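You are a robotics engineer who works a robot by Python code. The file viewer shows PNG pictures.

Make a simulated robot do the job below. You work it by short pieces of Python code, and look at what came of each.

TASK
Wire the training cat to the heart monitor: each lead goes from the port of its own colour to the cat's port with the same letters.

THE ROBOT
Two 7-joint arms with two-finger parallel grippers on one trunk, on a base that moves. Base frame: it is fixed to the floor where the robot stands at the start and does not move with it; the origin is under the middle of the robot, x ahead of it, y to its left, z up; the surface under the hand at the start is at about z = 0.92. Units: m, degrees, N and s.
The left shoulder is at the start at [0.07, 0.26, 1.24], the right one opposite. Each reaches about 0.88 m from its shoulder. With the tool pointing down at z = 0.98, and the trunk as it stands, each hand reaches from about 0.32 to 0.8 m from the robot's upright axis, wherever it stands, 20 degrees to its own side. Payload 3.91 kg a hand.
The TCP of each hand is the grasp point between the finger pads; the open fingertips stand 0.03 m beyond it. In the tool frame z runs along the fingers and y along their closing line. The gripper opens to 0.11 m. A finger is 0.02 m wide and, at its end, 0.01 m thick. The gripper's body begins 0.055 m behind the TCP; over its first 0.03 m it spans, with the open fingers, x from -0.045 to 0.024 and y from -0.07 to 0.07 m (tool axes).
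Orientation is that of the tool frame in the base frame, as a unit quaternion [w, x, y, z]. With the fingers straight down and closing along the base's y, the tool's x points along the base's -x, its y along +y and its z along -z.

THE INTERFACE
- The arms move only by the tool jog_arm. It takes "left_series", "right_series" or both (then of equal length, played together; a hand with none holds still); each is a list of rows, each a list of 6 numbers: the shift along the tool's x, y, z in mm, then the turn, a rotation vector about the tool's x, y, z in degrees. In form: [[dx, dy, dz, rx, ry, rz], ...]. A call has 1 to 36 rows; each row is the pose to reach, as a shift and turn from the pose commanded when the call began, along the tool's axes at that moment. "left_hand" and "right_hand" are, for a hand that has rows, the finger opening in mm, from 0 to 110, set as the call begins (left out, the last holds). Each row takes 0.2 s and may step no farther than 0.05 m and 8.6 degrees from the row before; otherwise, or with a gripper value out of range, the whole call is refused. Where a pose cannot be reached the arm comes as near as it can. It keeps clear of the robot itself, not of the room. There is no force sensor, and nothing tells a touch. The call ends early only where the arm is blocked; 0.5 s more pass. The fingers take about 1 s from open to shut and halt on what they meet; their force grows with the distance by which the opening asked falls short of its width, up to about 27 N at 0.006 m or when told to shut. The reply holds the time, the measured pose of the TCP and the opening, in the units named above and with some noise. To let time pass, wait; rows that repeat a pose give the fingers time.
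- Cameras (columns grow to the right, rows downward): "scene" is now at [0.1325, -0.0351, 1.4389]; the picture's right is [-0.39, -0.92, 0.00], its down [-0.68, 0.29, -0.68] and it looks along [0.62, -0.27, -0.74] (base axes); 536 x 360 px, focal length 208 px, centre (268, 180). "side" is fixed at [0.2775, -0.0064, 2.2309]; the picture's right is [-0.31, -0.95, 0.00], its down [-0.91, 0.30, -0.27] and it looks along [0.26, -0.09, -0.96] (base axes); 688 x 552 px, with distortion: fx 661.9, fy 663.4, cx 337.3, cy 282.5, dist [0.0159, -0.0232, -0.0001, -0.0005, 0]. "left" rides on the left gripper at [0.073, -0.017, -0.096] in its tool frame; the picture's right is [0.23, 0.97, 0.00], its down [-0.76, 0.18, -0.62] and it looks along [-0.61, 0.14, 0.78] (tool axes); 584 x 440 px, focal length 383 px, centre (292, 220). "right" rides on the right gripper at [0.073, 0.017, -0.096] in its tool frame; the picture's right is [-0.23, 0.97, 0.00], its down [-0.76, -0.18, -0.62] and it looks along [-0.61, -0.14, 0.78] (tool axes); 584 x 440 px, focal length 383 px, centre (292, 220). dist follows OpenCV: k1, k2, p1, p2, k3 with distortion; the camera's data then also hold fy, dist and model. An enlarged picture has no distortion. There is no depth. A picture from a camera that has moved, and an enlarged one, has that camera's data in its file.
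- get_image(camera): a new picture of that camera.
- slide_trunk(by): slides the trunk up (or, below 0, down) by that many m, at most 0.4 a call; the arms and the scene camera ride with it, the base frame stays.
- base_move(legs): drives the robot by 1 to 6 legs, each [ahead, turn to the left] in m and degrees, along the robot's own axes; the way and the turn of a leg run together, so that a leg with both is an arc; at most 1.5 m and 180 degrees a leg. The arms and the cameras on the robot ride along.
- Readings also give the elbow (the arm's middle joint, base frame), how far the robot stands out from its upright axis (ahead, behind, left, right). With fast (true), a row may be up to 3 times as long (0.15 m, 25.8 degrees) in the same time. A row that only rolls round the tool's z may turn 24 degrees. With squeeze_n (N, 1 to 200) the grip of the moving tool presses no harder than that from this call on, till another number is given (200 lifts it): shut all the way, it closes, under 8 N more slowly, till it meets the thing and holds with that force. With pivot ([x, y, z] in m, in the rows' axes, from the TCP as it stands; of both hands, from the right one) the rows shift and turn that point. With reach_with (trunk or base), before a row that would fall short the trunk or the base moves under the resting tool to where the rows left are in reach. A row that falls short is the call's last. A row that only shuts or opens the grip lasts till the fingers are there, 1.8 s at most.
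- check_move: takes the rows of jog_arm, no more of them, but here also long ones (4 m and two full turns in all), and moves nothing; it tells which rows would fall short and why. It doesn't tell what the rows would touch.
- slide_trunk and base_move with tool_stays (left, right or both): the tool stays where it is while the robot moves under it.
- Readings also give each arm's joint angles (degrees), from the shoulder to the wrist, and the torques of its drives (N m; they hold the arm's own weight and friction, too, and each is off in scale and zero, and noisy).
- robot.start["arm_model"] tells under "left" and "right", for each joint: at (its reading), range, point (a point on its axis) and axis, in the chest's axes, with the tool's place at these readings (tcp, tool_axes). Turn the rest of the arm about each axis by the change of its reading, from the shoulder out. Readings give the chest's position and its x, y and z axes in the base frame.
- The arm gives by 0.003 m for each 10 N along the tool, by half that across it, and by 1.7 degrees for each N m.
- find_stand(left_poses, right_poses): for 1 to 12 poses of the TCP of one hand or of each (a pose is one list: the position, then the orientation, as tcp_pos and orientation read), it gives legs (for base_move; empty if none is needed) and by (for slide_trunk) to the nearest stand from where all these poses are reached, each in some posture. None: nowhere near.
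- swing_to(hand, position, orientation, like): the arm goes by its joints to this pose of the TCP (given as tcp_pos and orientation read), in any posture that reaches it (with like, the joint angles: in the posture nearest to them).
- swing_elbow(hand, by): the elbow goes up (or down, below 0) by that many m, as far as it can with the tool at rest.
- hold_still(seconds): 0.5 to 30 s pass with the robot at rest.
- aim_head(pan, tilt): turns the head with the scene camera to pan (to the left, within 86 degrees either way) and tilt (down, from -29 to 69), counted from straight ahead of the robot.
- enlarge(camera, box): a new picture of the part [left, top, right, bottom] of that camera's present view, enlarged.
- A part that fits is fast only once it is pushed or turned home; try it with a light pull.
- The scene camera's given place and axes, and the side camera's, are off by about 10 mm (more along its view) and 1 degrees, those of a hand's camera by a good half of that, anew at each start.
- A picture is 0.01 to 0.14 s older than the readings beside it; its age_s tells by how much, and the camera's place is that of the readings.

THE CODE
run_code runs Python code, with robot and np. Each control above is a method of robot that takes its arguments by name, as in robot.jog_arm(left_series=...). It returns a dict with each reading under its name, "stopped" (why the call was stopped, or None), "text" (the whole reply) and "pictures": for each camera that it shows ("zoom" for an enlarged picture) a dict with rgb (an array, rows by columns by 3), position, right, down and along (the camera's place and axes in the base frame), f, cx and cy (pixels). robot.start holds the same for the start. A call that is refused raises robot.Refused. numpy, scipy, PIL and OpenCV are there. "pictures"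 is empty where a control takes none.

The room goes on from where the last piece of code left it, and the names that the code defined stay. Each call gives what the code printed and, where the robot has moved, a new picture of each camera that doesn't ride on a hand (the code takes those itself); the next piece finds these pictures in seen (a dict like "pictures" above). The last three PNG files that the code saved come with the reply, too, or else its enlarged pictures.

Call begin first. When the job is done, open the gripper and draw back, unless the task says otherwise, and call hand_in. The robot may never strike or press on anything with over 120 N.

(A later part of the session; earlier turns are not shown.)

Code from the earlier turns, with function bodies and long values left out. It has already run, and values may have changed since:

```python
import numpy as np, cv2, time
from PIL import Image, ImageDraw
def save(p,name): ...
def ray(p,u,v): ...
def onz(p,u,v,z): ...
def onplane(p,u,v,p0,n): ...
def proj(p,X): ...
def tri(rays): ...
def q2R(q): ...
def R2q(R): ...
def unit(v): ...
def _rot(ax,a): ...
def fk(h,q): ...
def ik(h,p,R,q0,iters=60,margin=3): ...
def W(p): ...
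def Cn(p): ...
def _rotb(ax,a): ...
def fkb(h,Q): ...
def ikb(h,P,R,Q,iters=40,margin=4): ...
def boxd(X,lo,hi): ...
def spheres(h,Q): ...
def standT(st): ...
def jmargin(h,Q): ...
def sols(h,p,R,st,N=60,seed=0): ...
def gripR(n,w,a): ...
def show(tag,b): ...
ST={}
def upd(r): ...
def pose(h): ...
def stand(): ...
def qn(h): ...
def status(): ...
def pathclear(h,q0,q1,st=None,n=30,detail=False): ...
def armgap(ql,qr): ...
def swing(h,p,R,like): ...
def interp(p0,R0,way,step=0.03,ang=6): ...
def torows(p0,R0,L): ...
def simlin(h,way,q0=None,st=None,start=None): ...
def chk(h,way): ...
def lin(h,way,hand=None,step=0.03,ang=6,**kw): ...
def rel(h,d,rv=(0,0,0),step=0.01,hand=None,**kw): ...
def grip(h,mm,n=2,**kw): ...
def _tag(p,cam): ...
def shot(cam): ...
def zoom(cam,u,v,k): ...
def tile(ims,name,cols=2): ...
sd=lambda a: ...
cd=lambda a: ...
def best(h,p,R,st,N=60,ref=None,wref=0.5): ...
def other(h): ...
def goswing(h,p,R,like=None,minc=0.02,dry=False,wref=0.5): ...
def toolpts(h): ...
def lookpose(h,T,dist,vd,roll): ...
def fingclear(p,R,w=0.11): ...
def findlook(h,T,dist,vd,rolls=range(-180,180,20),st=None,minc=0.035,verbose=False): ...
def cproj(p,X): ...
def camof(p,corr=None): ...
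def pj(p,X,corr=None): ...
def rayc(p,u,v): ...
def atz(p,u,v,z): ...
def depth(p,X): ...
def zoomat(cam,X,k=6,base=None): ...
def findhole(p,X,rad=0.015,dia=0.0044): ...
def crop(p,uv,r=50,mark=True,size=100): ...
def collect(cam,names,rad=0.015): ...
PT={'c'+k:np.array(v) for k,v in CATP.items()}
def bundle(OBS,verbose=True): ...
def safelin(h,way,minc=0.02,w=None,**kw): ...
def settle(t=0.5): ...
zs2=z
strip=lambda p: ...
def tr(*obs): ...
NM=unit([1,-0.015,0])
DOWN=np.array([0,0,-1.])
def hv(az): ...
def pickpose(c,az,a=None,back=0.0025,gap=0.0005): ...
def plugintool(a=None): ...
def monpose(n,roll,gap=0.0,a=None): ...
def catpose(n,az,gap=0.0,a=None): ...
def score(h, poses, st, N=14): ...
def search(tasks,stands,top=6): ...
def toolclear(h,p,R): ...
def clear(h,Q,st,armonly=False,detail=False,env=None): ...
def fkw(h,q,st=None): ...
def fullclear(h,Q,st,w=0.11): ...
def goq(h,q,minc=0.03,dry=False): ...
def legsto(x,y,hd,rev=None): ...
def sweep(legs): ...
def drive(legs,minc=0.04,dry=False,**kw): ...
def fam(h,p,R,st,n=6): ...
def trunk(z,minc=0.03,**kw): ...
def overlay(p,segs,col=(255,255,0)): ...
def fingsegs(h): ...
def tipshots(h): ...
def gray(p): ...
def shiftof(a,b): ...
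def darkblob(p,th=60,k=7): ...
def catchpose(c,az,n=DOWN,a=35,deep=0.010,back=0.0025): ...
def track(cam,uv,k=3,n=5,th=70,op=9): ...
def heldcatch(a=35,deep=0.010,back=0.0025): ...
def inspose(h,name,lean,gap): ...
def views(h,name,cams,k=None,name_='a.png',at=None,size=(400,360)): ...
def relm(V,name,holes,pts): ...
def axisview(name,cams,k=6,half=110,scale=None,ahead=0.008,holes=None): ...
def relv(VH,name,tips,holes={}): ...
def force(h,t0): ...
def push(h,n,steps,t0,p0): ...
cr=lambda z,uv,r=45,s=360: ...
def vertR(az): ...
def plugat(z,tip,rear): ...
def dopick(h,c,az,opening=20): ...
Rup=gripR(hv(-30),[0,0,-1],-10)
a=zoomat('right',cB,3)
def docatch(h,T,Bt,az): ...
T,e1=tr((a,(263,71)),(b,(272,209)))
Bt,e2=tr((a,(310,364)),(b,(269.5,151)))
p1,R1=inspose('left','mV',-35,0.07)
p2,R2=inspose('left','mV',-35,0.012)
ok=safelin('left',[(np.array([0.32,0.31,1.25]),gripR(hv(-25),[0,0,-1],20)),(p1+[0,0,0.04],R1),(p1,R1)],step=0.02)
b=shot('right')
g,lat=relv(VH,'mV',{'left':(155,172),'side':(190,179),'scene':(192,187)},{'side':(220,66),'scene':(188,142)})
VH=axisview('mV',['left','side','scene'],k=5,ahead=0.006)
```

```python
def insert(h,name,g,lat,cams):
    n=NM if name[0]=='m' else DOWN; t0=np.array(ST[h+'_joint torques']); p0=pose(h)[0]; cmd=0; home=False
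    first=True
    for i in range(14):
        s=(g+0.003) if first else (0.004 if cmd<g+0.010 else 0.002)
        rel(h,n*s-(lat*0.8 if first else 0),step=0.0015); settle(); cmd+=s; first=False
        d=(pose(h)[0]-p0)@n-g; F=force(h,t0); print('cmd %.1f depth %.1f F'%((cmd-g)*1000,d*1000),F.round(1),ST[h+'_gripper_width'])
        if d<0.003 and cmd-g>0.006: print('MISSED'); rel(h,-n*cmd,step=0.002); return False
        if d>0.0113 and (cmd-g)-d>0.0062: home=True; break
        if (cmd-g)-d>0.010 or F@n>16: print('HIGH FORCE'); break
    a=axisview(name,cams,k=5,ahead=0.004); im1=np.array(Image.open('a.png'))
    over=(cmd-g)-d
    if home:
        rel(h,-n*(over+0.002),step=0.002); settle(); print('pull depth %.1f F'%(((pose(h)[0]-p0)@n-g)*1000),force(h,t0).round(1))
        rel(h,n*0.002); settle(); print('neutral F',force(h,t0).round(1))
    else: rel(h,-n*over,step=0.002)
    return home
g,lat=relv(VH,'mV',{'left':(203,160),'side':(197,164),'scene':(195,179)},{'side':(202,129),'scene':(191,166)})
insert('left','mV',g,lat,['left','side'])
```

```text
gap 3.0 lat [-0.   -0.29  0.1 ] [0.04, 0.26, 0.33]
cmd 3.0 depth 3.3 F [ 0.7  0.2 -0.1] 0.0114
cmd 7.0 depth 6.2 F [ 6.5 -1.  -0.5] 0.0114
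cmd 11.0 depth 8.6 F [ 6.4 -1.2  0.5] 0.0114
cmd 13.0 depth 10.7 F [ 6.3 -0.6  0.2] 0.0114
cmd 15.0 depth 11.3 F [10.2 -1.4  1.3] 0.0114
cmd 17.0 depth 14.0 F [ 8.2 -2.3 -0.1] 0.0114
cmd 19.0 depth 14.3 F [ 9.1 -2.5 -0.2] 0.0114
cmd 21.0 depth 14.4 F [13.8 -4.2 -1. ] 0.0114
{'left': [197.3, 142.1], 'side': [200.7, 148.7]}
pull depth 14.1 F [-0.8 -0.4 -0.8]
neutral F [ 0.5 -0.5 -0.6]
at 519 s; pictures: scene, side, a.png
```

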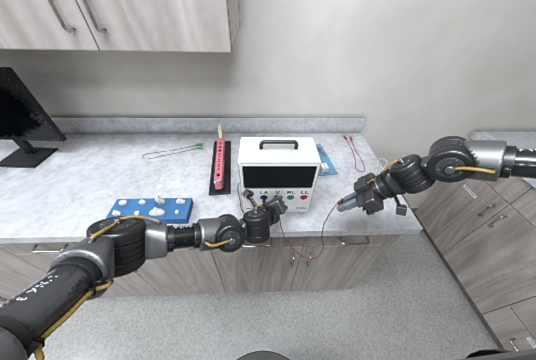

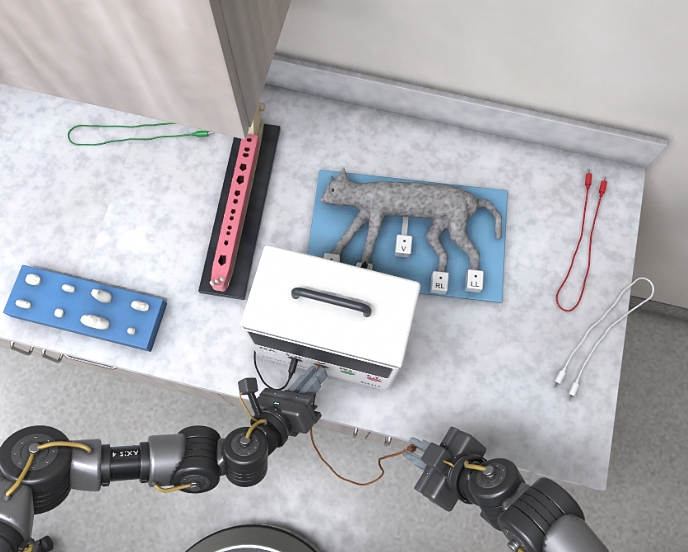

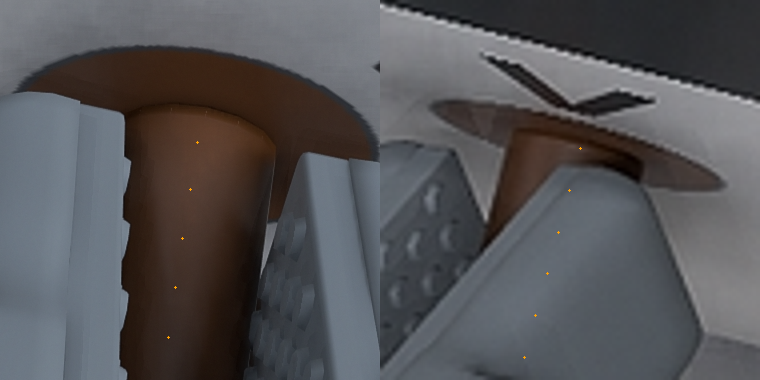

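```python
t0=np.array(ST['left_joint torques']); p0=pose('left')[0]
push('left',NM,[-0.0045,0.004],t0,p0)
grip('left',28,n=4); p,R=pose('left')
rel('left',-R[:,2]*0.02+[0,0.005,0.012],step=0.006)
rel('left',[-0.03,0.04,0.08],step=0.02); settle()
save(zoomat('scene',PT['mV']-NM*0.03,3),'a.png')
st=(0.012,0.303,5.4,1.38)
show('cV',best('right',*inspose('right','cV',75,0.01),st))
for vd,d in [([0.25,-1,-0.7],0.33),([0.35,-1,-0.9],0.4),([0.3,-1,-0.6],0.42)]:
    o=findlook('left',PT['cV'],d,vd,st=st,minc=0.03)
    print('   ',vd,d,None if o is None else (o[1],o[2].round(3),o[4][0].round().tolist(),np.round(o[4][1:],3)))
```

```text
-4.5 [-0.2 -0.1 -0.2] F [-4.9  0.2 -1.5] 0.0114
4.0 [ 0.1 -0.1  0.2] F [ 3.  -2.3  0.9] 0.0114
cV ([74, 30, -84, 46, -59, 20, 37], 'arm 0.086 jm 25 all 0.057')
    [0.25, -1, -0.7] 0.33 None
    [0.35, -1, -0.9] 0.4 (60, array([0.666, 0.326, 1.132]), [80.0, 8.0, -118.0, 45.0, 18.0, 59.0, -142.0], array([ 0.1  , 28.886,  0.057]))
    [0.3, -1, -0.6] 0.42 (60, array([0.662, 0.373, 1.099]), [66.0, 3.0, -106.0, 18.0, 33.0, 81.0, -138.0], array([ 0.066, 16.412,  0.032]))
at 527 s; pictures: scene, side, a.png
```

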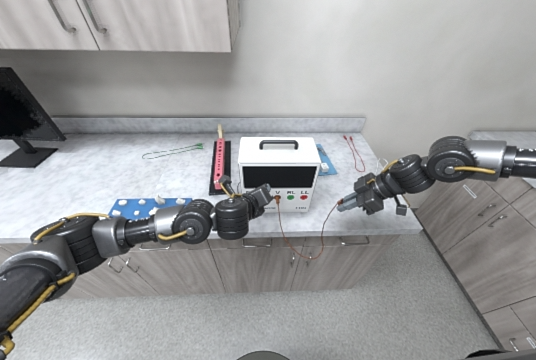

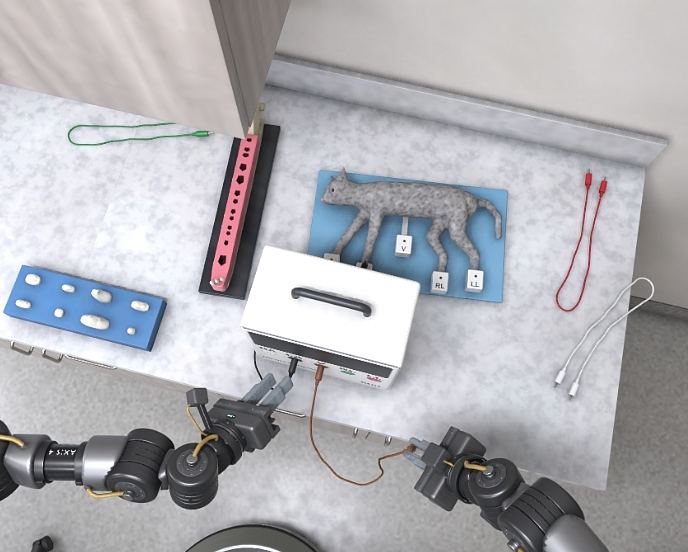

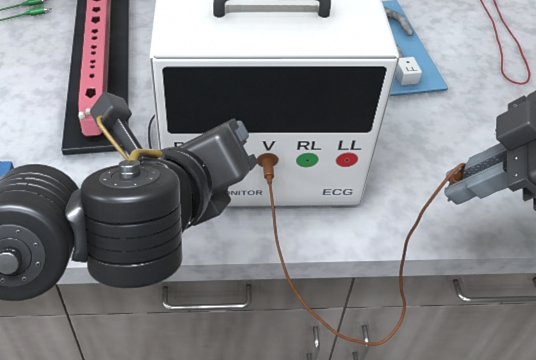

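```python
Rr=gripR(DOWN,hv(70),35)
pvl,Rvl=lookpose('left',PT['cV'],0.4,[0.35,-1,-0.9],60)
safelin('left',[(np.array([0.32,0.42,1.17]),pose('left')[1]),(np.array([0.40,0.48,1.18]),Rvl)],hand=100)
safelin('right',[(np.array([0.33,-0.07,1.26]),Rr),(np.array([0.44,-0.06,1.22]),Rr),(np.array([0.47,-0.04,1.13]),Rr)],step=0.015)
trunk(1.385); status()
ok=drive([[0.13,0]],minc=0.025)
```

```text
trunk {'left': (0.083, 'fingers'), 'right': (0.092, 'fingers')}
stand [-0.216  0.282  5.397  1.388] t 539.6
left [0.3984 0.4804 1.1478] z [-0.086 -0.955 -0.284] x [-0.779 -0.113  0.616] w 0.1001 q [83.0, 31.0, -114.0, 62.0, 2.0, 66.0, -160.0] clr 0.089
right [ 0.4698 -0.041   1.0993] z [ 0.194  0.539 -0.819] x [-0.276 -0.772 -0.573] w 0.0117 q [96.0, 48.0, -120.0, 69.0, -36.0, 34.0, 61.0] clr 0.114
drive [[0.13, 0.0]] -> [-0.086  0.294  5.397  1.388] {'left': (0.083, 'fingers'), 'right': (0.081, 'fingers')}
 at [-0.087  0.294  5.461  1.388]
at 542 s; pictures: scene, side
```

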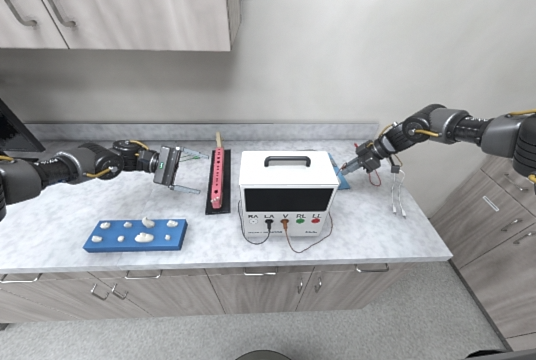

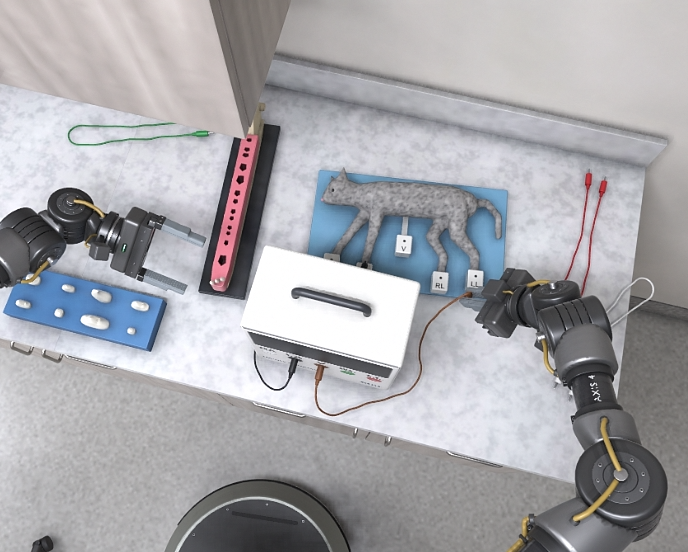

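```python
upd(robot.base_move(legs=[[0.10,0]],tool_stays='right'))
pc,Rc_=inspose('right','cV',75,0.012)
ok=safelin('right',[(np.array([0.66,0.02,1.10]),Rc_),(pc+[0,-0.01,0.05],Rc_),(pc+[0,0,0.015],Rc_)],minc=0.015,step=0.012)
safelin('left',[(pvl+[0,0.06,0.02],Rvl),(pvl,Rvl)],minc=0.02,step=0.02)
if ok: p,R=pose('right'); rel('right',pc-p,step=0.005)
settle(); status()
VH=axisview('cV',['right','left','side'],k=6,ahead=0.012)
```

```text
stand [0.014 0.304 5.473 1.398] t 553.2
left [0.664  0.3247 1.1316] z [-0.09  -0.954 -0.285] x [-0.779 -0.111  0.617] w 0.1001 q [78.0, 8.0, -110.0, 44.0, 3.0, 60.0, -156.0] clr 0.055
right [0.7246 0.1035 1.0166] z [ 0.152  0.553 -0.819] x [-0.214 -0.791 -0.573] w 0.0117 q [83.0, 31.0, -116.0, 55.0, -30.0, 32.0, 61.0] clr 0.060
{'right': [168.3, 65.4], 'left': [263.2, 244.5], 'side': [175.7, 236.7]}
at 553 s; pictures: scene, side, a.png
```

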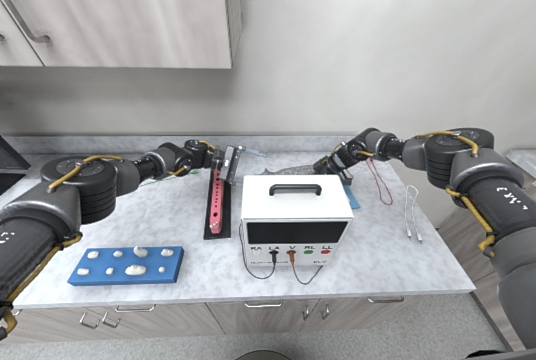

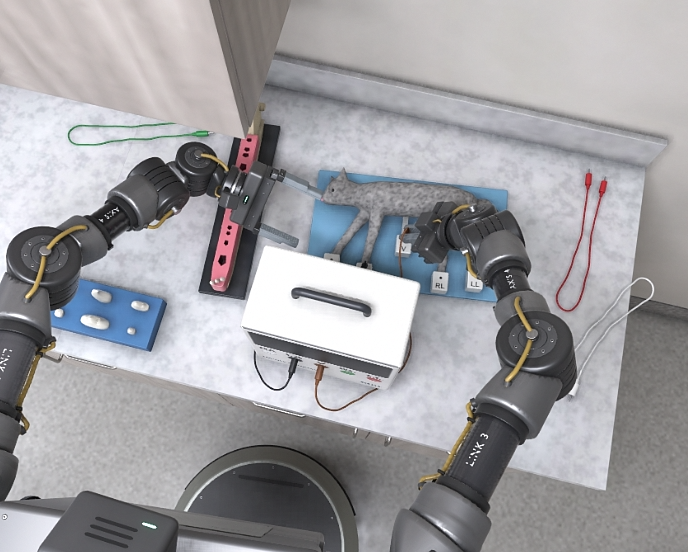

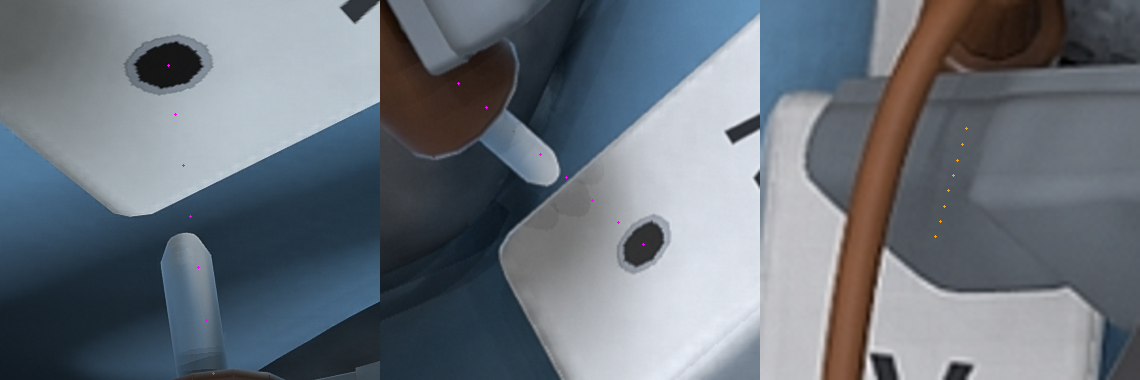

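```python
g,lat=relv(VH,'cV',{'right':(182,237),'left':(171,178)})
rel('right',DOWN*(g-0.003)-lat,step=0.003); settle()
VH=axisview('cV',['right','left'],k=6,ahead=0.006)
```

```text
gap 13.2 lat [0.9  0.18 0.  ] [0.02, 0.04]
{'right': [161.8, 124.7], 'left': [224.7, 209.6]}
at 555 s; pictures: scene, side, a.png
```

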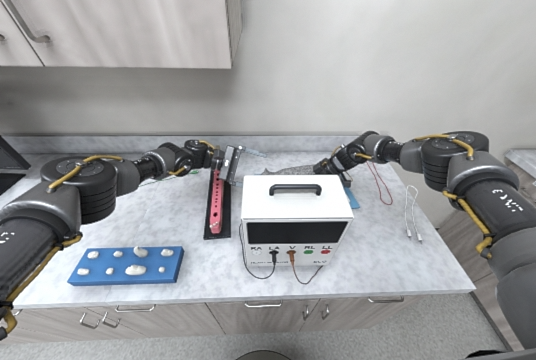

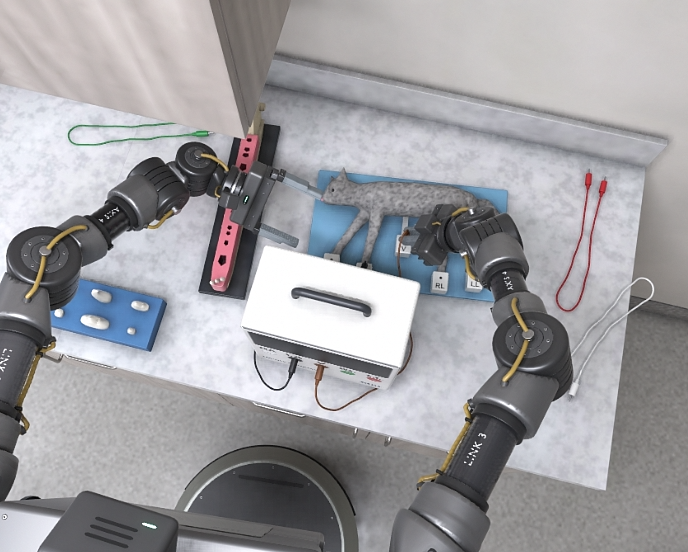

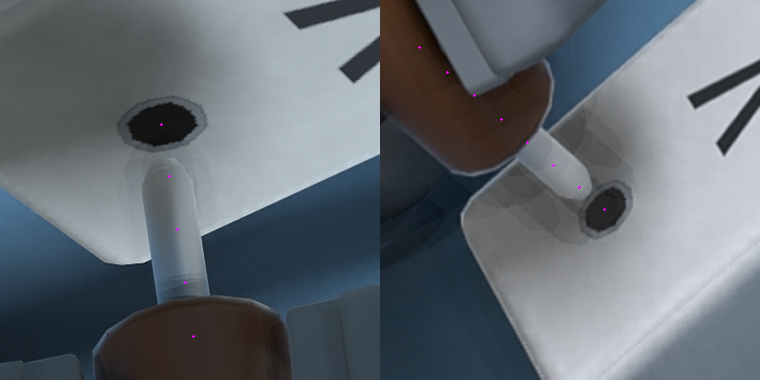

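```python
import inspect
def insert(h,name,g,lat,cams):
    n=NM if name[0]=='m' else DOWN; t0=np.array(ST[h+'_joint torques']); p0=pose(h)[0]; cmd=0; home=False
    first=True
    for i in range(14):
        s=(g+0.003) if first else (0.004 if cmd<g+0.010 else 0.002)
        rel(h,n*s-(lat*0.8 if first else 0),step=0.0015); settle(); cmd+=s; first=False
        d=(pose(h)[0]-p0)@n-g; F=force(h,t0); print('cmd %.1f depth %.1f F'%((cmd-g)*1000,d*1000),F.round(1),ST[h+'_gripper_width'])
        if d<0.003 and cmd-g>0.006: print('MISSED'); rel(h,-n*cmd,step=0.002); return False
        if d>0.0113 and (cmd-g)-d>0.0062: home=True; break
        if (cmd-g)-d>0.010 or F@n>16: print('HIGH FORCE'); break
    a=axisview(name,cams,k=5,ahead=0.004)
    over=(cmd-g)-d
    if home:
        rel(h,-n*(over+0.0005),step=0.002); settle(); back=0
        for j in range(3):
            F=force(h,t0)@n
            if F<-2.3: break
            rel(h,-n*0.0015); settle(); back+=0.0015
        print('pull depth %.1f F'%(((pose(h)[0]-p0)@n-g)*1000),force(h,t0).round(1))
        rel(h,n*max(back,0.001)); settle(); print('neutral F',force(h,t0).round(1))
    else: rel(h,-n*over,step=0.002)
    return home
g,lat=relv(VH,'cV',{'right':(165,160),'left':(205,194)})
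insert('right','cV',g,lat,['right','left'])
```

```text
gap 2.8 lat [ 0.12 -0.16  0.  ] [0.03, 0.06]
cmd 3.0 depth 3.4 F [ 0.2  1.3 -1.6] 0.0117
cmd 7.0 depth 7.8 F [-2.4  0.3 -3. ] 0.0117
cmd 11.0 depth 7.9 F [-1.7  0.3 -5.9] 0.0117
cmd 13.0 depth 10.5 F [-1.1  0.5 -7.5] 0.0117
cmd 15.0 depth 9.7 F [-1.1  0.8 -9. ] 0.0117
cmd 17.0 depth 13.7 F [-1.4  0.6 -7.7] 0.0117
cmd 19.0 depth 13.9 F [-1.1 -0.5 -8.2] 0.0117
cmd 21.0 depth 14.0 F [ -0.7   0.6 -11.4] 0.0117
{'right': [183.7, 144.0], 'left': [215.1, 213.3]}
pull depth 13.9 F [-1.2 -0.4  3.8]
neutral F [-1.3 -1.9  1.8]
at 568 s; pictures: scene, side, a.png
```

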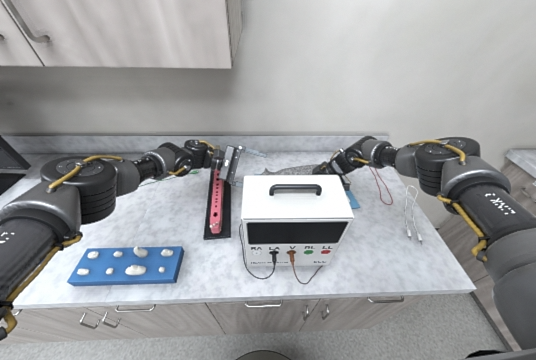

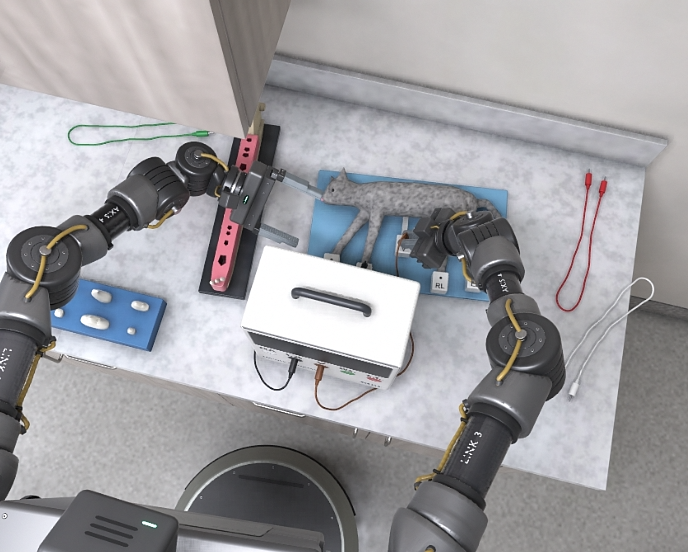

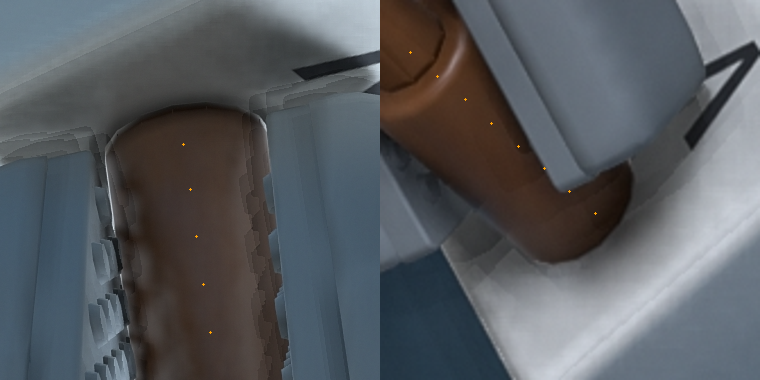

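```python
def release_cat(h,az):
    grip(h,28,n=4)
    rel(h,-hv(az)*0.02+[0,0,0.012],step=0.006)
    rel(h,-hv(az)*0.045+[0,0,0.04],step=0.012)
release_cat('right',75); settle()
a=shot('left'); save(a,'a.png')
z=zoom('side',200,133,6); cg,ag=plugat(zs2,(380,47),(308,51)); print(cg,ag)
for hd in (-20,-35,-50):
    for zt in (1.2,1.3):
        for y in (0.304,0.4):
            show((y,hd,zt),best('left',*pickpose(cg,ag),(0.02,y,hd,zt)))
```

```text
[0.8805 0.6039 0.9265] -72.68873644150854
(0.304, -20, 1.2) None
(0.4, -20, 1.2) ([82, 42, -119, 24, -1, 66, -99], 'arm 0.058 jm 22 all 0.033')
(0.304, -20, 1.3) None
(0.4, -20, 1.3) None
(0.304, -35, 1.2) ([73, 70, -113, 25, 4, 76, -102], 'arm 0.058 jm 23 all 0.033')
(0.4, -35, 1.2) ([76, 69, -89, 40, -45, 54, -137], 'arm 0.058 jm 35 all 0.033')
(0.304, -35, 1.3) None
(0.4, -35, 1.3) ([60, 61, -109, 27, 21, 63, -90], 'arm 0.058 jm 25 all 0.033')
(0.304, -50, 1.2) ([-25, 84, -16, 27, 14, 80, -96], 'arm 0.058 jm 25 all 0.033')
(0.4, -50, 1.2) ([10, 93, -67, 51, 35, 56, -78], 'arm 0.058 jm 49 all 0.033')
(0.304, -50, 1.3) None
(0.4, -50, 1.3) ([5, 78, -33, 37, -25, 61, -132], 'arm 0.058 jm 35 all 0.033')
at 573 s; pictures: scene, side, a.png
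```

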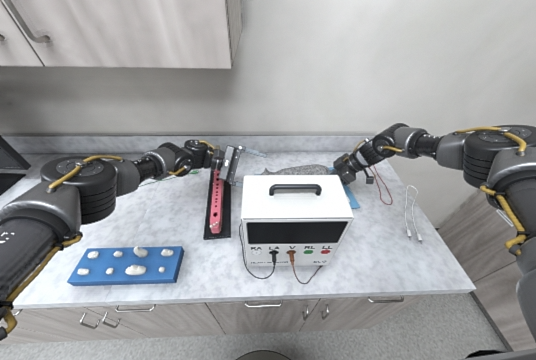

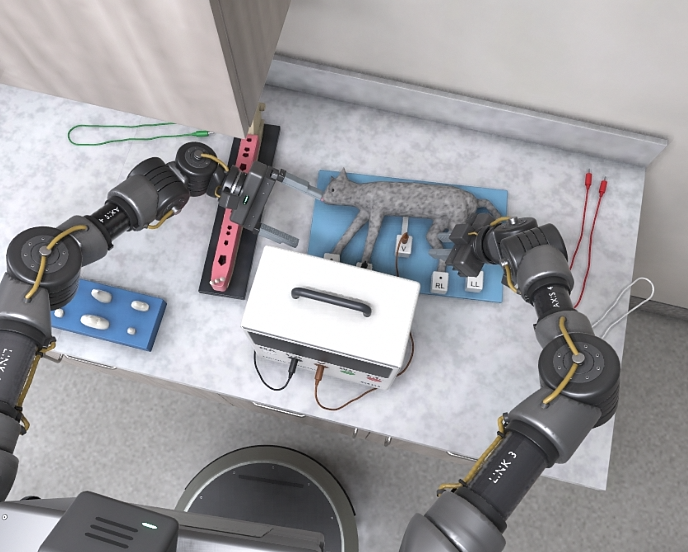

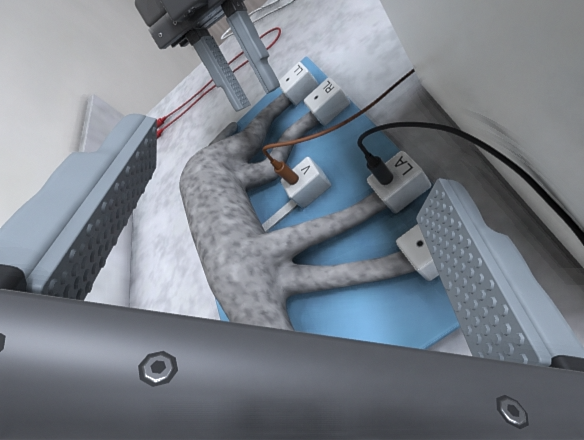

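```python
p,R=pose('right'); safelin('right',[(np.array([0.62,-0.06,1.15]),R),(np.array([0.50,-0.12,1.22]),R)])
pk,Rk=pickpose(cg,ag)
safelin('left',[(np.array([0.64,0.50,1.14]),pose('left')[1]),(np.array([0.66,0.60,1.14]),gripR(hv(-60),[0,0,-1],30))],hand=40)
print(qn('left'),qn('right'))
upd(robot.base_move(legs=[[0.01,0]]))
print(min(fullclear('right',qn('right'),s_) for s_ in sweep([[0,-40]])))
upd(robot.base_move(legs=[[0,-20]],tool_stays='left')); status(); print(Cn(ST['left_elbow']))
```

```text
OFF right 0.0052 0.2 time: 576.0
left_tcp_pos: [0.7351, -0.0776, 1.1302]
left_orientation: [-0.375, -0.02, 0.801, -0.466]
left_gripper_width: 0.1001
left_joint angles: [77.8, 8.3, -111.5, 44.8, 4.7, 59.6, -153.9]
left_joint torques: [26.27, -0.6, 5.34, -2.05, 1.34, 0.32, -0.02]
left_elbow: [0.6905, 0.3104, 1.3018]
right_tcp_pos: [0.3639, -0.3658, 1.2237]
right_orientation: [0.281, -0.349, 0.887, 0.11]
right_gripper_wi
OFF left 0.0041 0.3 time: 580.3
left_tcp_pos: [0.8793, 0.1624, 1.1417]
left_orientation: [-0.36, -0.603, 0.621, -0.349]
left_gripper_width: 0.0399
left_joint angles: [83.9, 46.7, -104.7, 79.2, -14.9, 27.3, -108.0]
left_joint torques: [21.34, 1.47, 7.68, -0.88, 1.52, 0.33, -0.06]
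left_elbow: [0.7162, 0.5537, 1.358]
right_tcp_pos: [0.3634, -0.366, 1.2236]
right_orientation: [0.281, -0.349, 0.887, 0.11]
right_gripper_wi
[  83.9   46.7 -104.7   79.2  -14.9   27.3 -108. ] [ 121.8   81.9 -116.1  104.2  -67.9   30.3   50.1]
(0.156, 'fingers')
stand [  0.023   0.306 -14.151   1.396] t 585.4
left [0.6679 0.6086 1.1425] z [ 0.447 -0.743 -0.498] x [ 0.254 -0.428  0.867] w 0.0399 q [80.0, 80.0, -103.0, 97.0, -12.0, 22.0, -110.0] clr 0.120
right [ 0.3422 -0.2574  1.2222] z [ 0.326  0.473 -0.818] x [-0.463 -0.674 -0.575] w 0.0274 q [121.0, 82.0, -115.0, 104.0, -68.0, 30.0, 50.0] clr 0.331
[0.3327 0.8723 1.3701]
at 585 s; pictures: scene, side
```

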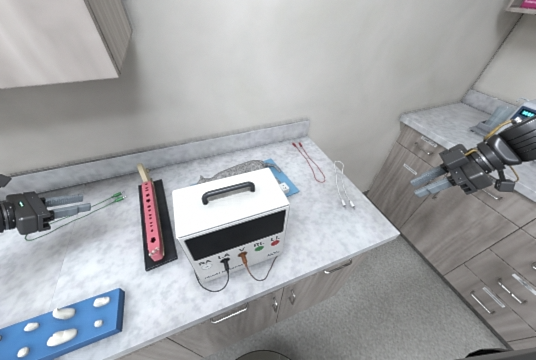

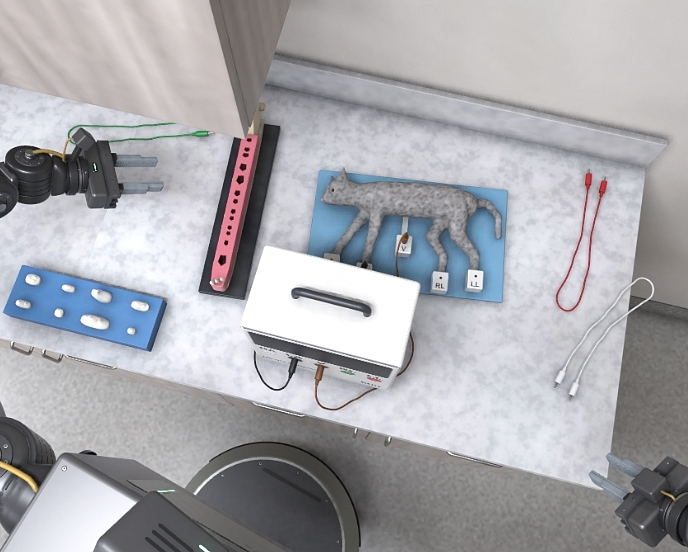

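```python
safelin('left',[(np.array([0.76,0.63,1.07]),Rk)])
trunk(1.21,tool_stays='left'); print(qn('left'),Cn(ST['left_elbow']))
upd(robot.base_move(legs=[[0,-10]],tool_stays='left')); safelin('left',[(np.array([0.83,0.63,1.03]),Rk)])
upd(robot.base_move(legs=[[0,-11]],tool_stays='left')); print(qn('left'),Cn(ST['left_elbow']))
print(chk('left',[(pk,Rk)]))
ok=safelin('left',[(pk+[0,0,0.035],Rk)],hand=24); settle(); status(); print(Cn(ST['left_elbow']))
z=zoomat('left',cg,3); save(z,'a.png')
```

```text
trunk {'left': (-0.061, 'fingers'), 'right': (0.086, 'fingers')}
[ 107.    62.2 -117.3   63.8  -36.    53.5 -120.2] [0.4232 0.8023 1.256 ]
[ 117.2   81.5 -131.7   48.5  -46.7   61.9 -137.7] [0.5039 0.737  1.2268]
every row is in reach
stand [  0.024   0.305 -34.878   1.21 ] t 597.8
left [0.8745 0.6251 0.9795] z [ 0.242 -0.784 -0.571] x [ 0.17  -0.546  0.821] w 0.0236 q [85.0, 71.0, -117.0, 29.0, -20.0, 75.0, -120.0] clr 0.067
right [ 0.1228 -0.3329  1.0374] z [ 0.476  0.324 -0.817] x [-0.675 -0.46  -0.576] w 0.0274 q [119.0, 82.0, -113.0, 104.0, -69.0, 30.0, 50.0] clr 0.251
[0.5493 0.682  1.1835]
at 598 s; pictures: scene, side, a.png
```

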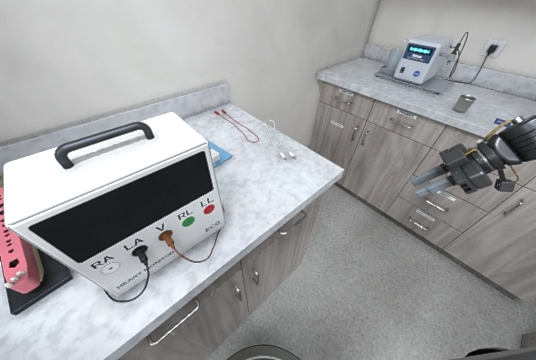

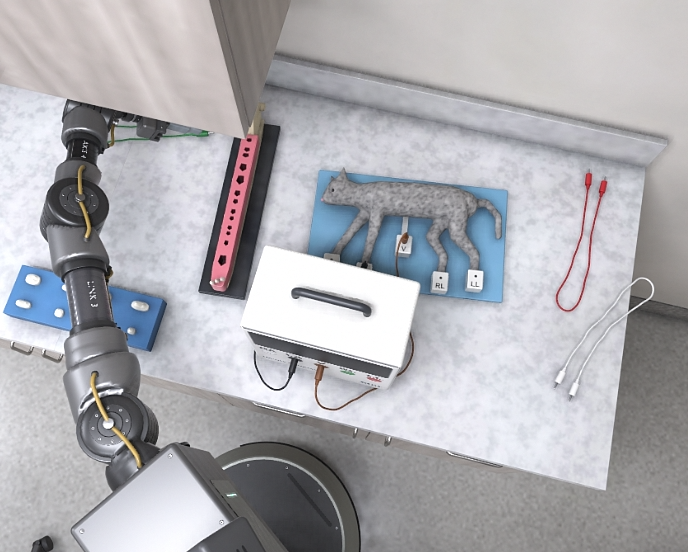

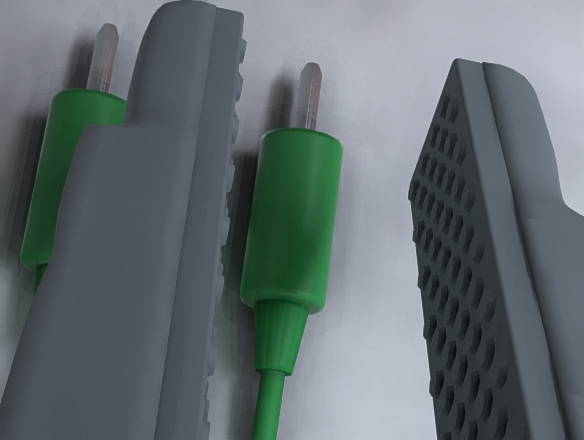

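```python
c_,a_=plugat(z,(313,63),(283,297)); print(c_,a_)
zg=dopick('left',c_,a_)
```

```text
[0.8807 0.6033 0.9265] -71.54829763780243
err [-0.   0.6 -3.4]
corner z 0.9204 F [-0.6  0.2 -3.1]
w 0.0117
at 605 s; pictures: scene, side, a.png
```

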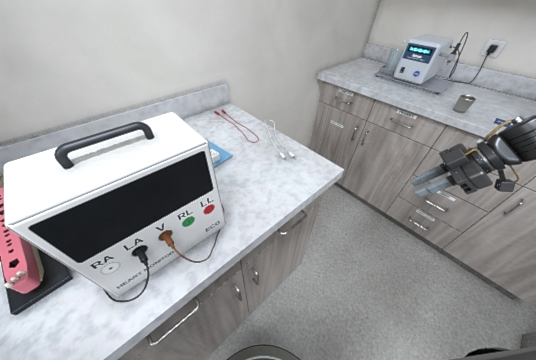

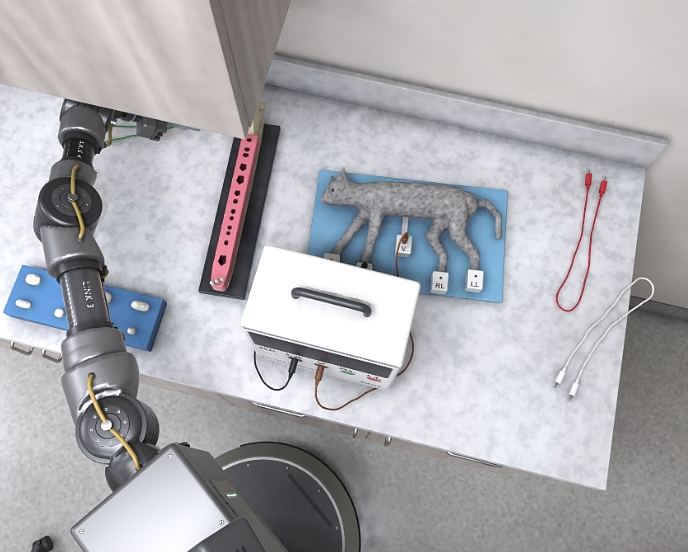

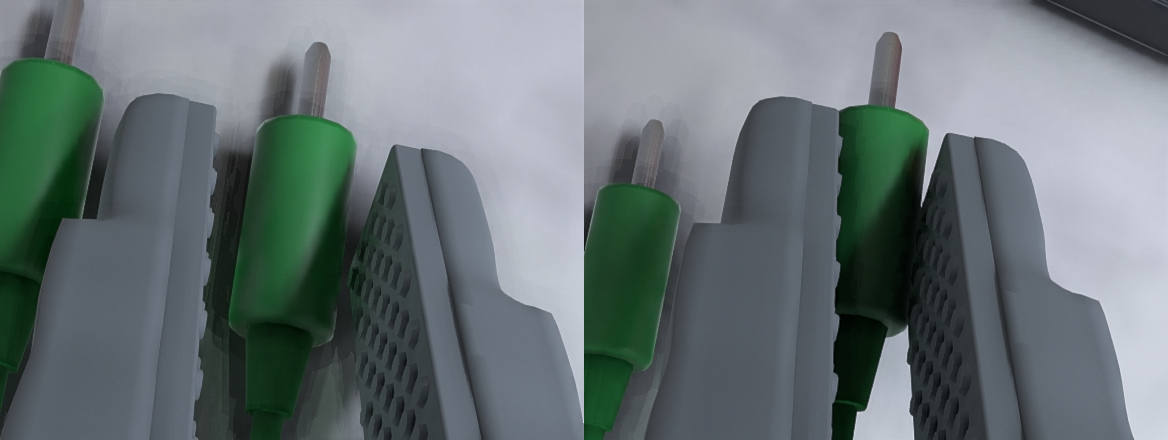

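```python
safelin('left',[(np.array([0.83,0.635,1.05]),Rk)],step=0.02)
upd(robot.base_move(legs=[[0,11]],tool_stays='left'))
safelin('left',[(np.array([0.76,0.635,1.09]),Rk)],step=0.02)
upd(robot.slide_trunk(by=0.14,tool_stays='left'))
upd(robot.base_move(legs=[[0,14]],tool_stays='left')); print(qn('left'))
safelin('left',[(np.array([0.66,0.63,1.16]),gripR(hv(-55),[0,0,-1],25))],step=0.02)
print(min(fullclear('right',qn('right'),s_) for s_ in sweep([[0,15]])))
upd(robot.base_move(legs=[[0,15]],tool_stays='left')); print(qn('left'))
safelin('left',[(np.array([0.57,0.63,1.22]),gripR(hv(-35),[0,0,-1],10))],step=0.02)
upd(robot.swing_elbow(hand='left',by=-0.12)); upd(robot.aim_head(pan=30,tilt=35)); status()
```

```text
OFF left 0.0031 0.4 time: 606.7
left_tcp_pos: [1.0393, 0.0975, 1.0473]
left_orientation: [-0.364, -0.544, 0.701, -0.284]
left_gripper_width: 0.0117
left_joint angles: [114.5, 79.8, -125.0, 44.2, -56.8, 61.6, -145.1]
left_joint torques: [9.56, -11.08, 5.51, -2.59, 0.61, 0.87, -0.05]
left_elbow: [0.8198, 0.3453, 1.2366]
right_tcp_pos: [-0.0724, -0.3483, 1.0373]
right_orientation: [0.302, -0.019, 0.953, 0.007]
right_gri
[  86.6   52.7 -111.2   52.3  -24.6   55.  -122.5]
OFF left 0.0034 0.2 time: 618.7
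left_tcp_pos: [0.8928, 0.1813, 1.1608]
left_orientation: [0.369, 0.611, -0.582, 0.389]
left_gripper_width: 0.0116
left_joint angles: [82.5, 80.0, -96.8, 100.4, -15.0, 20.6, -104.9]
left_joint torques: [12.82, 1.55, 8.19, -0.77, 1.54, 0.39, -0.13]
left_elbow: [0.7201, 0.6021, 1.3359]
right_tcp_pos: [0.2005, -0.3987, 1.1778]
right_orientation: [0.294, -0.226, 0.926, 0.073]
right_gripper_
(0.16, 'fingers')
[  83.3   54.5  -95.    86.8  -18.7   23.7 -105.8]
stand [0.024 0.305 4.659 1.355] t 627.5
left [0.5703 0.6291 1.2191] z [ 0.804 -0.569 -0.172] x [ 0.142 -0.097  0.985] w 0.0116 q [29.0, 61.0, -25.0, 121.0, -26.0, -10.0, -106.0] clr 0.137
right [ 0.5055 -0.1229  1.1758] z [ 0.154  0.552 -0.819] x [-0.229 -0.787 -0.574] w 0.0274 q [116.0, 82.0, -110.0, 104.0, -68.0, 30.0, 50.0] clr 0.203
at 627 s; pictures: scene, side
```

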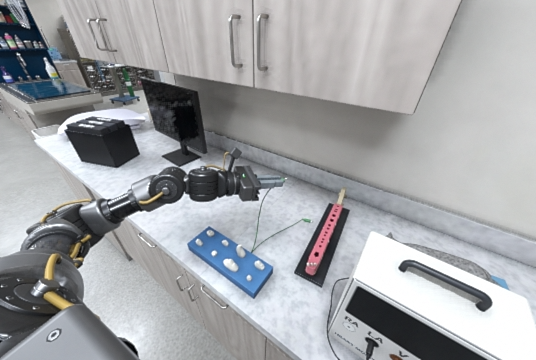

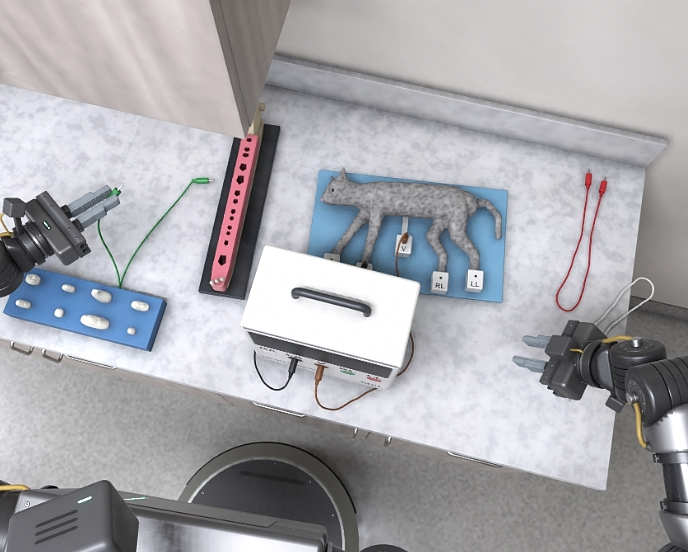

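```python
ok=safelin('left',[(np.array([0.548,0.62,1.33]),Rup)],step=0.012); upd(robot.swing_elbow(hand='left',by=-0.08)); print(qn('left'))
trunk(1.42,minc=0.02); a=zoom('scene',290,250,2.5)
ok=ok and safelin('left',[(np.array([0.545,0.62,1.58]),Rup)],step=0.006); b=zoom('scene',290,250,2.5)
ok=ok and safelin('left',[(np.array([0.545,0.615,1.70]),Rup)],step=0.01); status()
tile([a,b],'a.png')
```

```text
OFF left 0.0031 0.3 time: 629.8
left_tcp_pos: [0.7913, 0.237, 1.3318]
left_orientation: [0.393, 0.552, -0.333, 0.656]
left_gripper_width: 0.0116
left_joint angles: [25.2, 57.5, -15.9, 130.7, -13.7, -17.9, -108.1]
left_joint torques: [12.23, 10.71, 6.37, 1.04, 1.68, 0.37, -0.06]
left_elbow: [0.6118, 0.6702, 1.1783]
right_tcp_pos: [0.3634, -0.3721, 1.1759]
right_orientation: [0.282, -0.341, 0.89, 0.109]
right_gripper_w
[  22.8   38.5    7.1  130.5  -41.7  -18.  -109.1]
trunk {'left': (0.045, 'fingers'), 'right': (0.173, 'fingers')}
stand [0.023 0.304 4.659 1.42 ] t 643.4
left [0.5441 0.6142 1.7004] z [ 0.851 -0.496  0.176] x [-0.151  0.091  0.984] w 0.0116 q [89.0, 46.0, -16.0, 114.0, -69.0, -19.0, -70.0] clr 0.051
right [ 0.5064 -0.1242  1.2394] z [ 0.157  0.553 -0.818] x [-0.228 -0.786 -0.575] w 0.0274 q [115.0, 82.0, -109.0, 104.0, -68.0, 30.0, 50.0] clr 0.225
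at 644 s; pictures: scene, side, a.png
```

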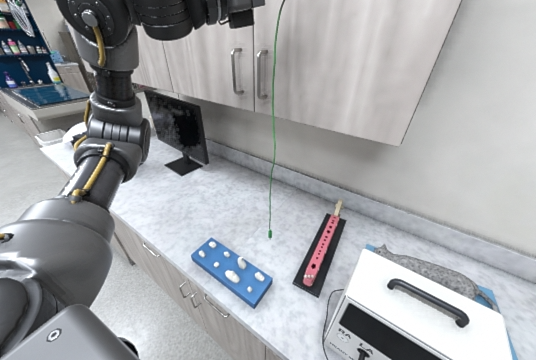

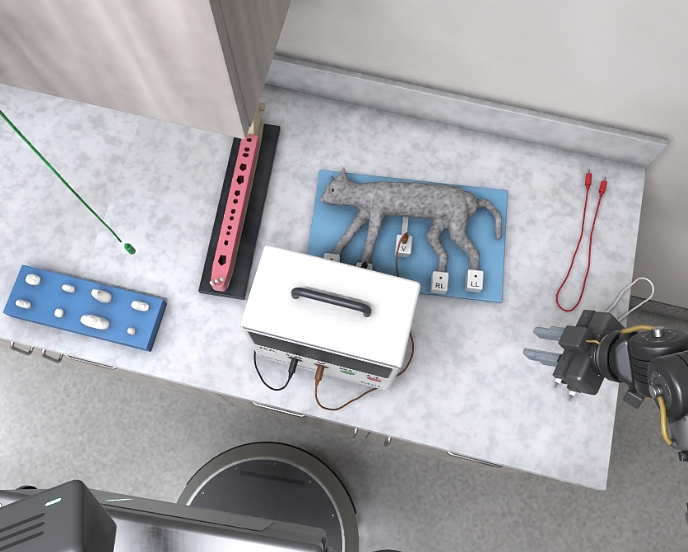

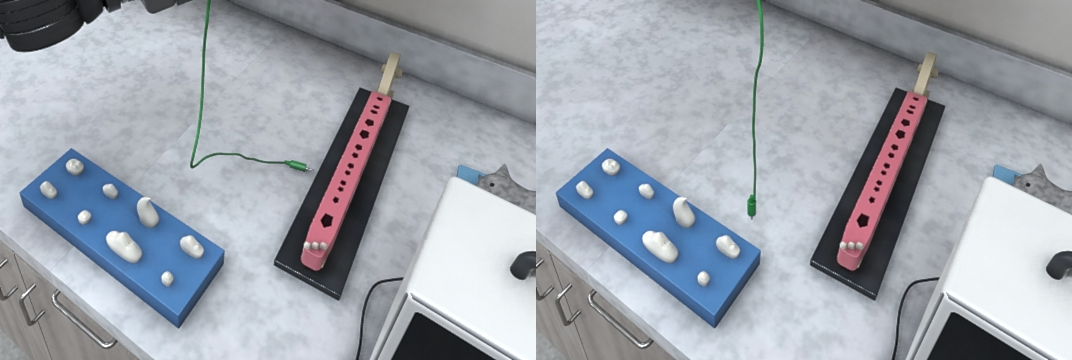

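```python
ok=drive([[-0.24,0]],minc=0.03)
ok=ok and safelin('left',[(np.array([0.28,0.30,1.70]),gripR(hv(-45),[0,0,-1],-10))],step=0.012)
upd(robot.aim_head(pan=-8,tilt=45))
pc,Rcatch=catchpose([0.28,0.305,1.094],75)
safelin('right',[(pc+[-0.03,-0.2,0.06],Rcatch)],hand=60)
settle(25); status()
b=zoomat('side',[0.28,0.305,1.094],6); a=zoomat('scene',[0.28,0.305,1.094],6); tile([a,b['rgb'][94:454]],'a.png')
```

```text
drive [[-0.24, 0.0]] -> [-0.216  0.284  4.659  1.42 ] {'left': (0.036, 'fingers'), 'right': (0.176, 'fingers')}
 at [-0.213  0.286  4.659  1.42 ]
OFF left 0.0049 0.4 time: 654.8
left_tcp_pos: [0.4006, 0.1036, 1.699]
left_orientation: [0.479, 0.503, -0.398, 0.599]
left_gripper_width: 0.0116
left_joint angles: [100.3, 14.9, -36.8, 114.9, -63.3, -40.3, -58.7]
left_joint torques: [19.18, -0.17, 5.16, -3.62, 1.37, -0.38, -0.06]
left_elbow: [0.5086, 0.4578, 1.5088]
right_tcp_pos: [0.1542, -0.2647, 1.241]
right_orientation: [0.281, -0.341, 0.89, 0.109]
right_gripper_
stand [-0.211  0.286  4.659  1.419] t 684.3
left [0.2855 0.3003 1.6995] z [ 0.697 -0.695  0.178] x [-0.121  0.13   0.984] w 0.0116 q [100.0, 15.0, -37.0, 115.0, -63.0, -40.0, -59.0] clr 0.165
right [0.244 0.089 1.175] z [ 0.148  0.553 -0.82 ] x [-0.214 -0.792 -0.572] w 0.0598 q [99.0, 61.0, -109.0, 130.0, -44.0, -2.0, 86.0] clr 0.125
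at 684 s; pictures: scene, side, a.png
```

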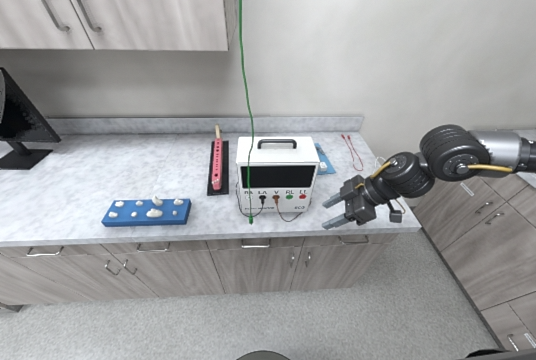

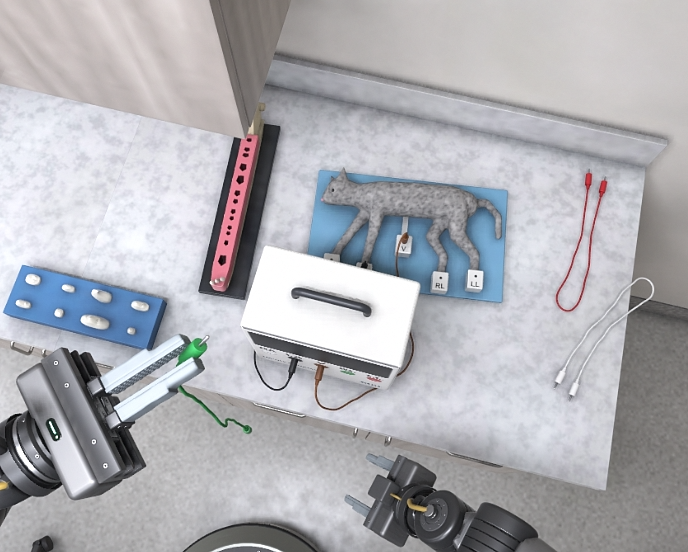

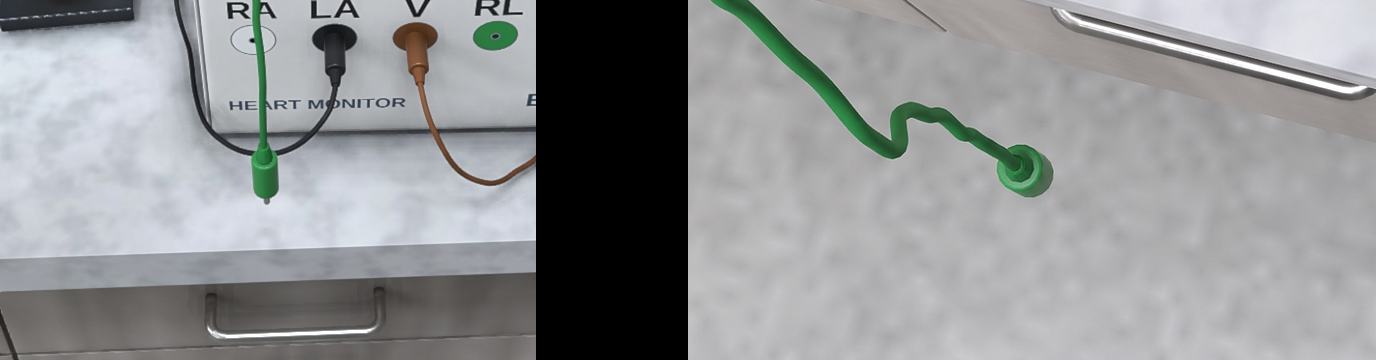

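```python
cB,e=tr((a,(265.5,174)),(b,(337,265))); print(cB,e)
pc,Rcatch=catchpose(cB,75)
safelin('right',[(pc-0.035*hv(75),Rcatch)],hand=50,step=0.02); settle()
a=zoomat('right',cB,3); b=zoomat('scene',cB,6); tile([a,b],'a.png')
```

```text
[0.2819 0.3064 1.0961] [0.001 0.001]
at 687 s; pictures: scene, side, a.png
```

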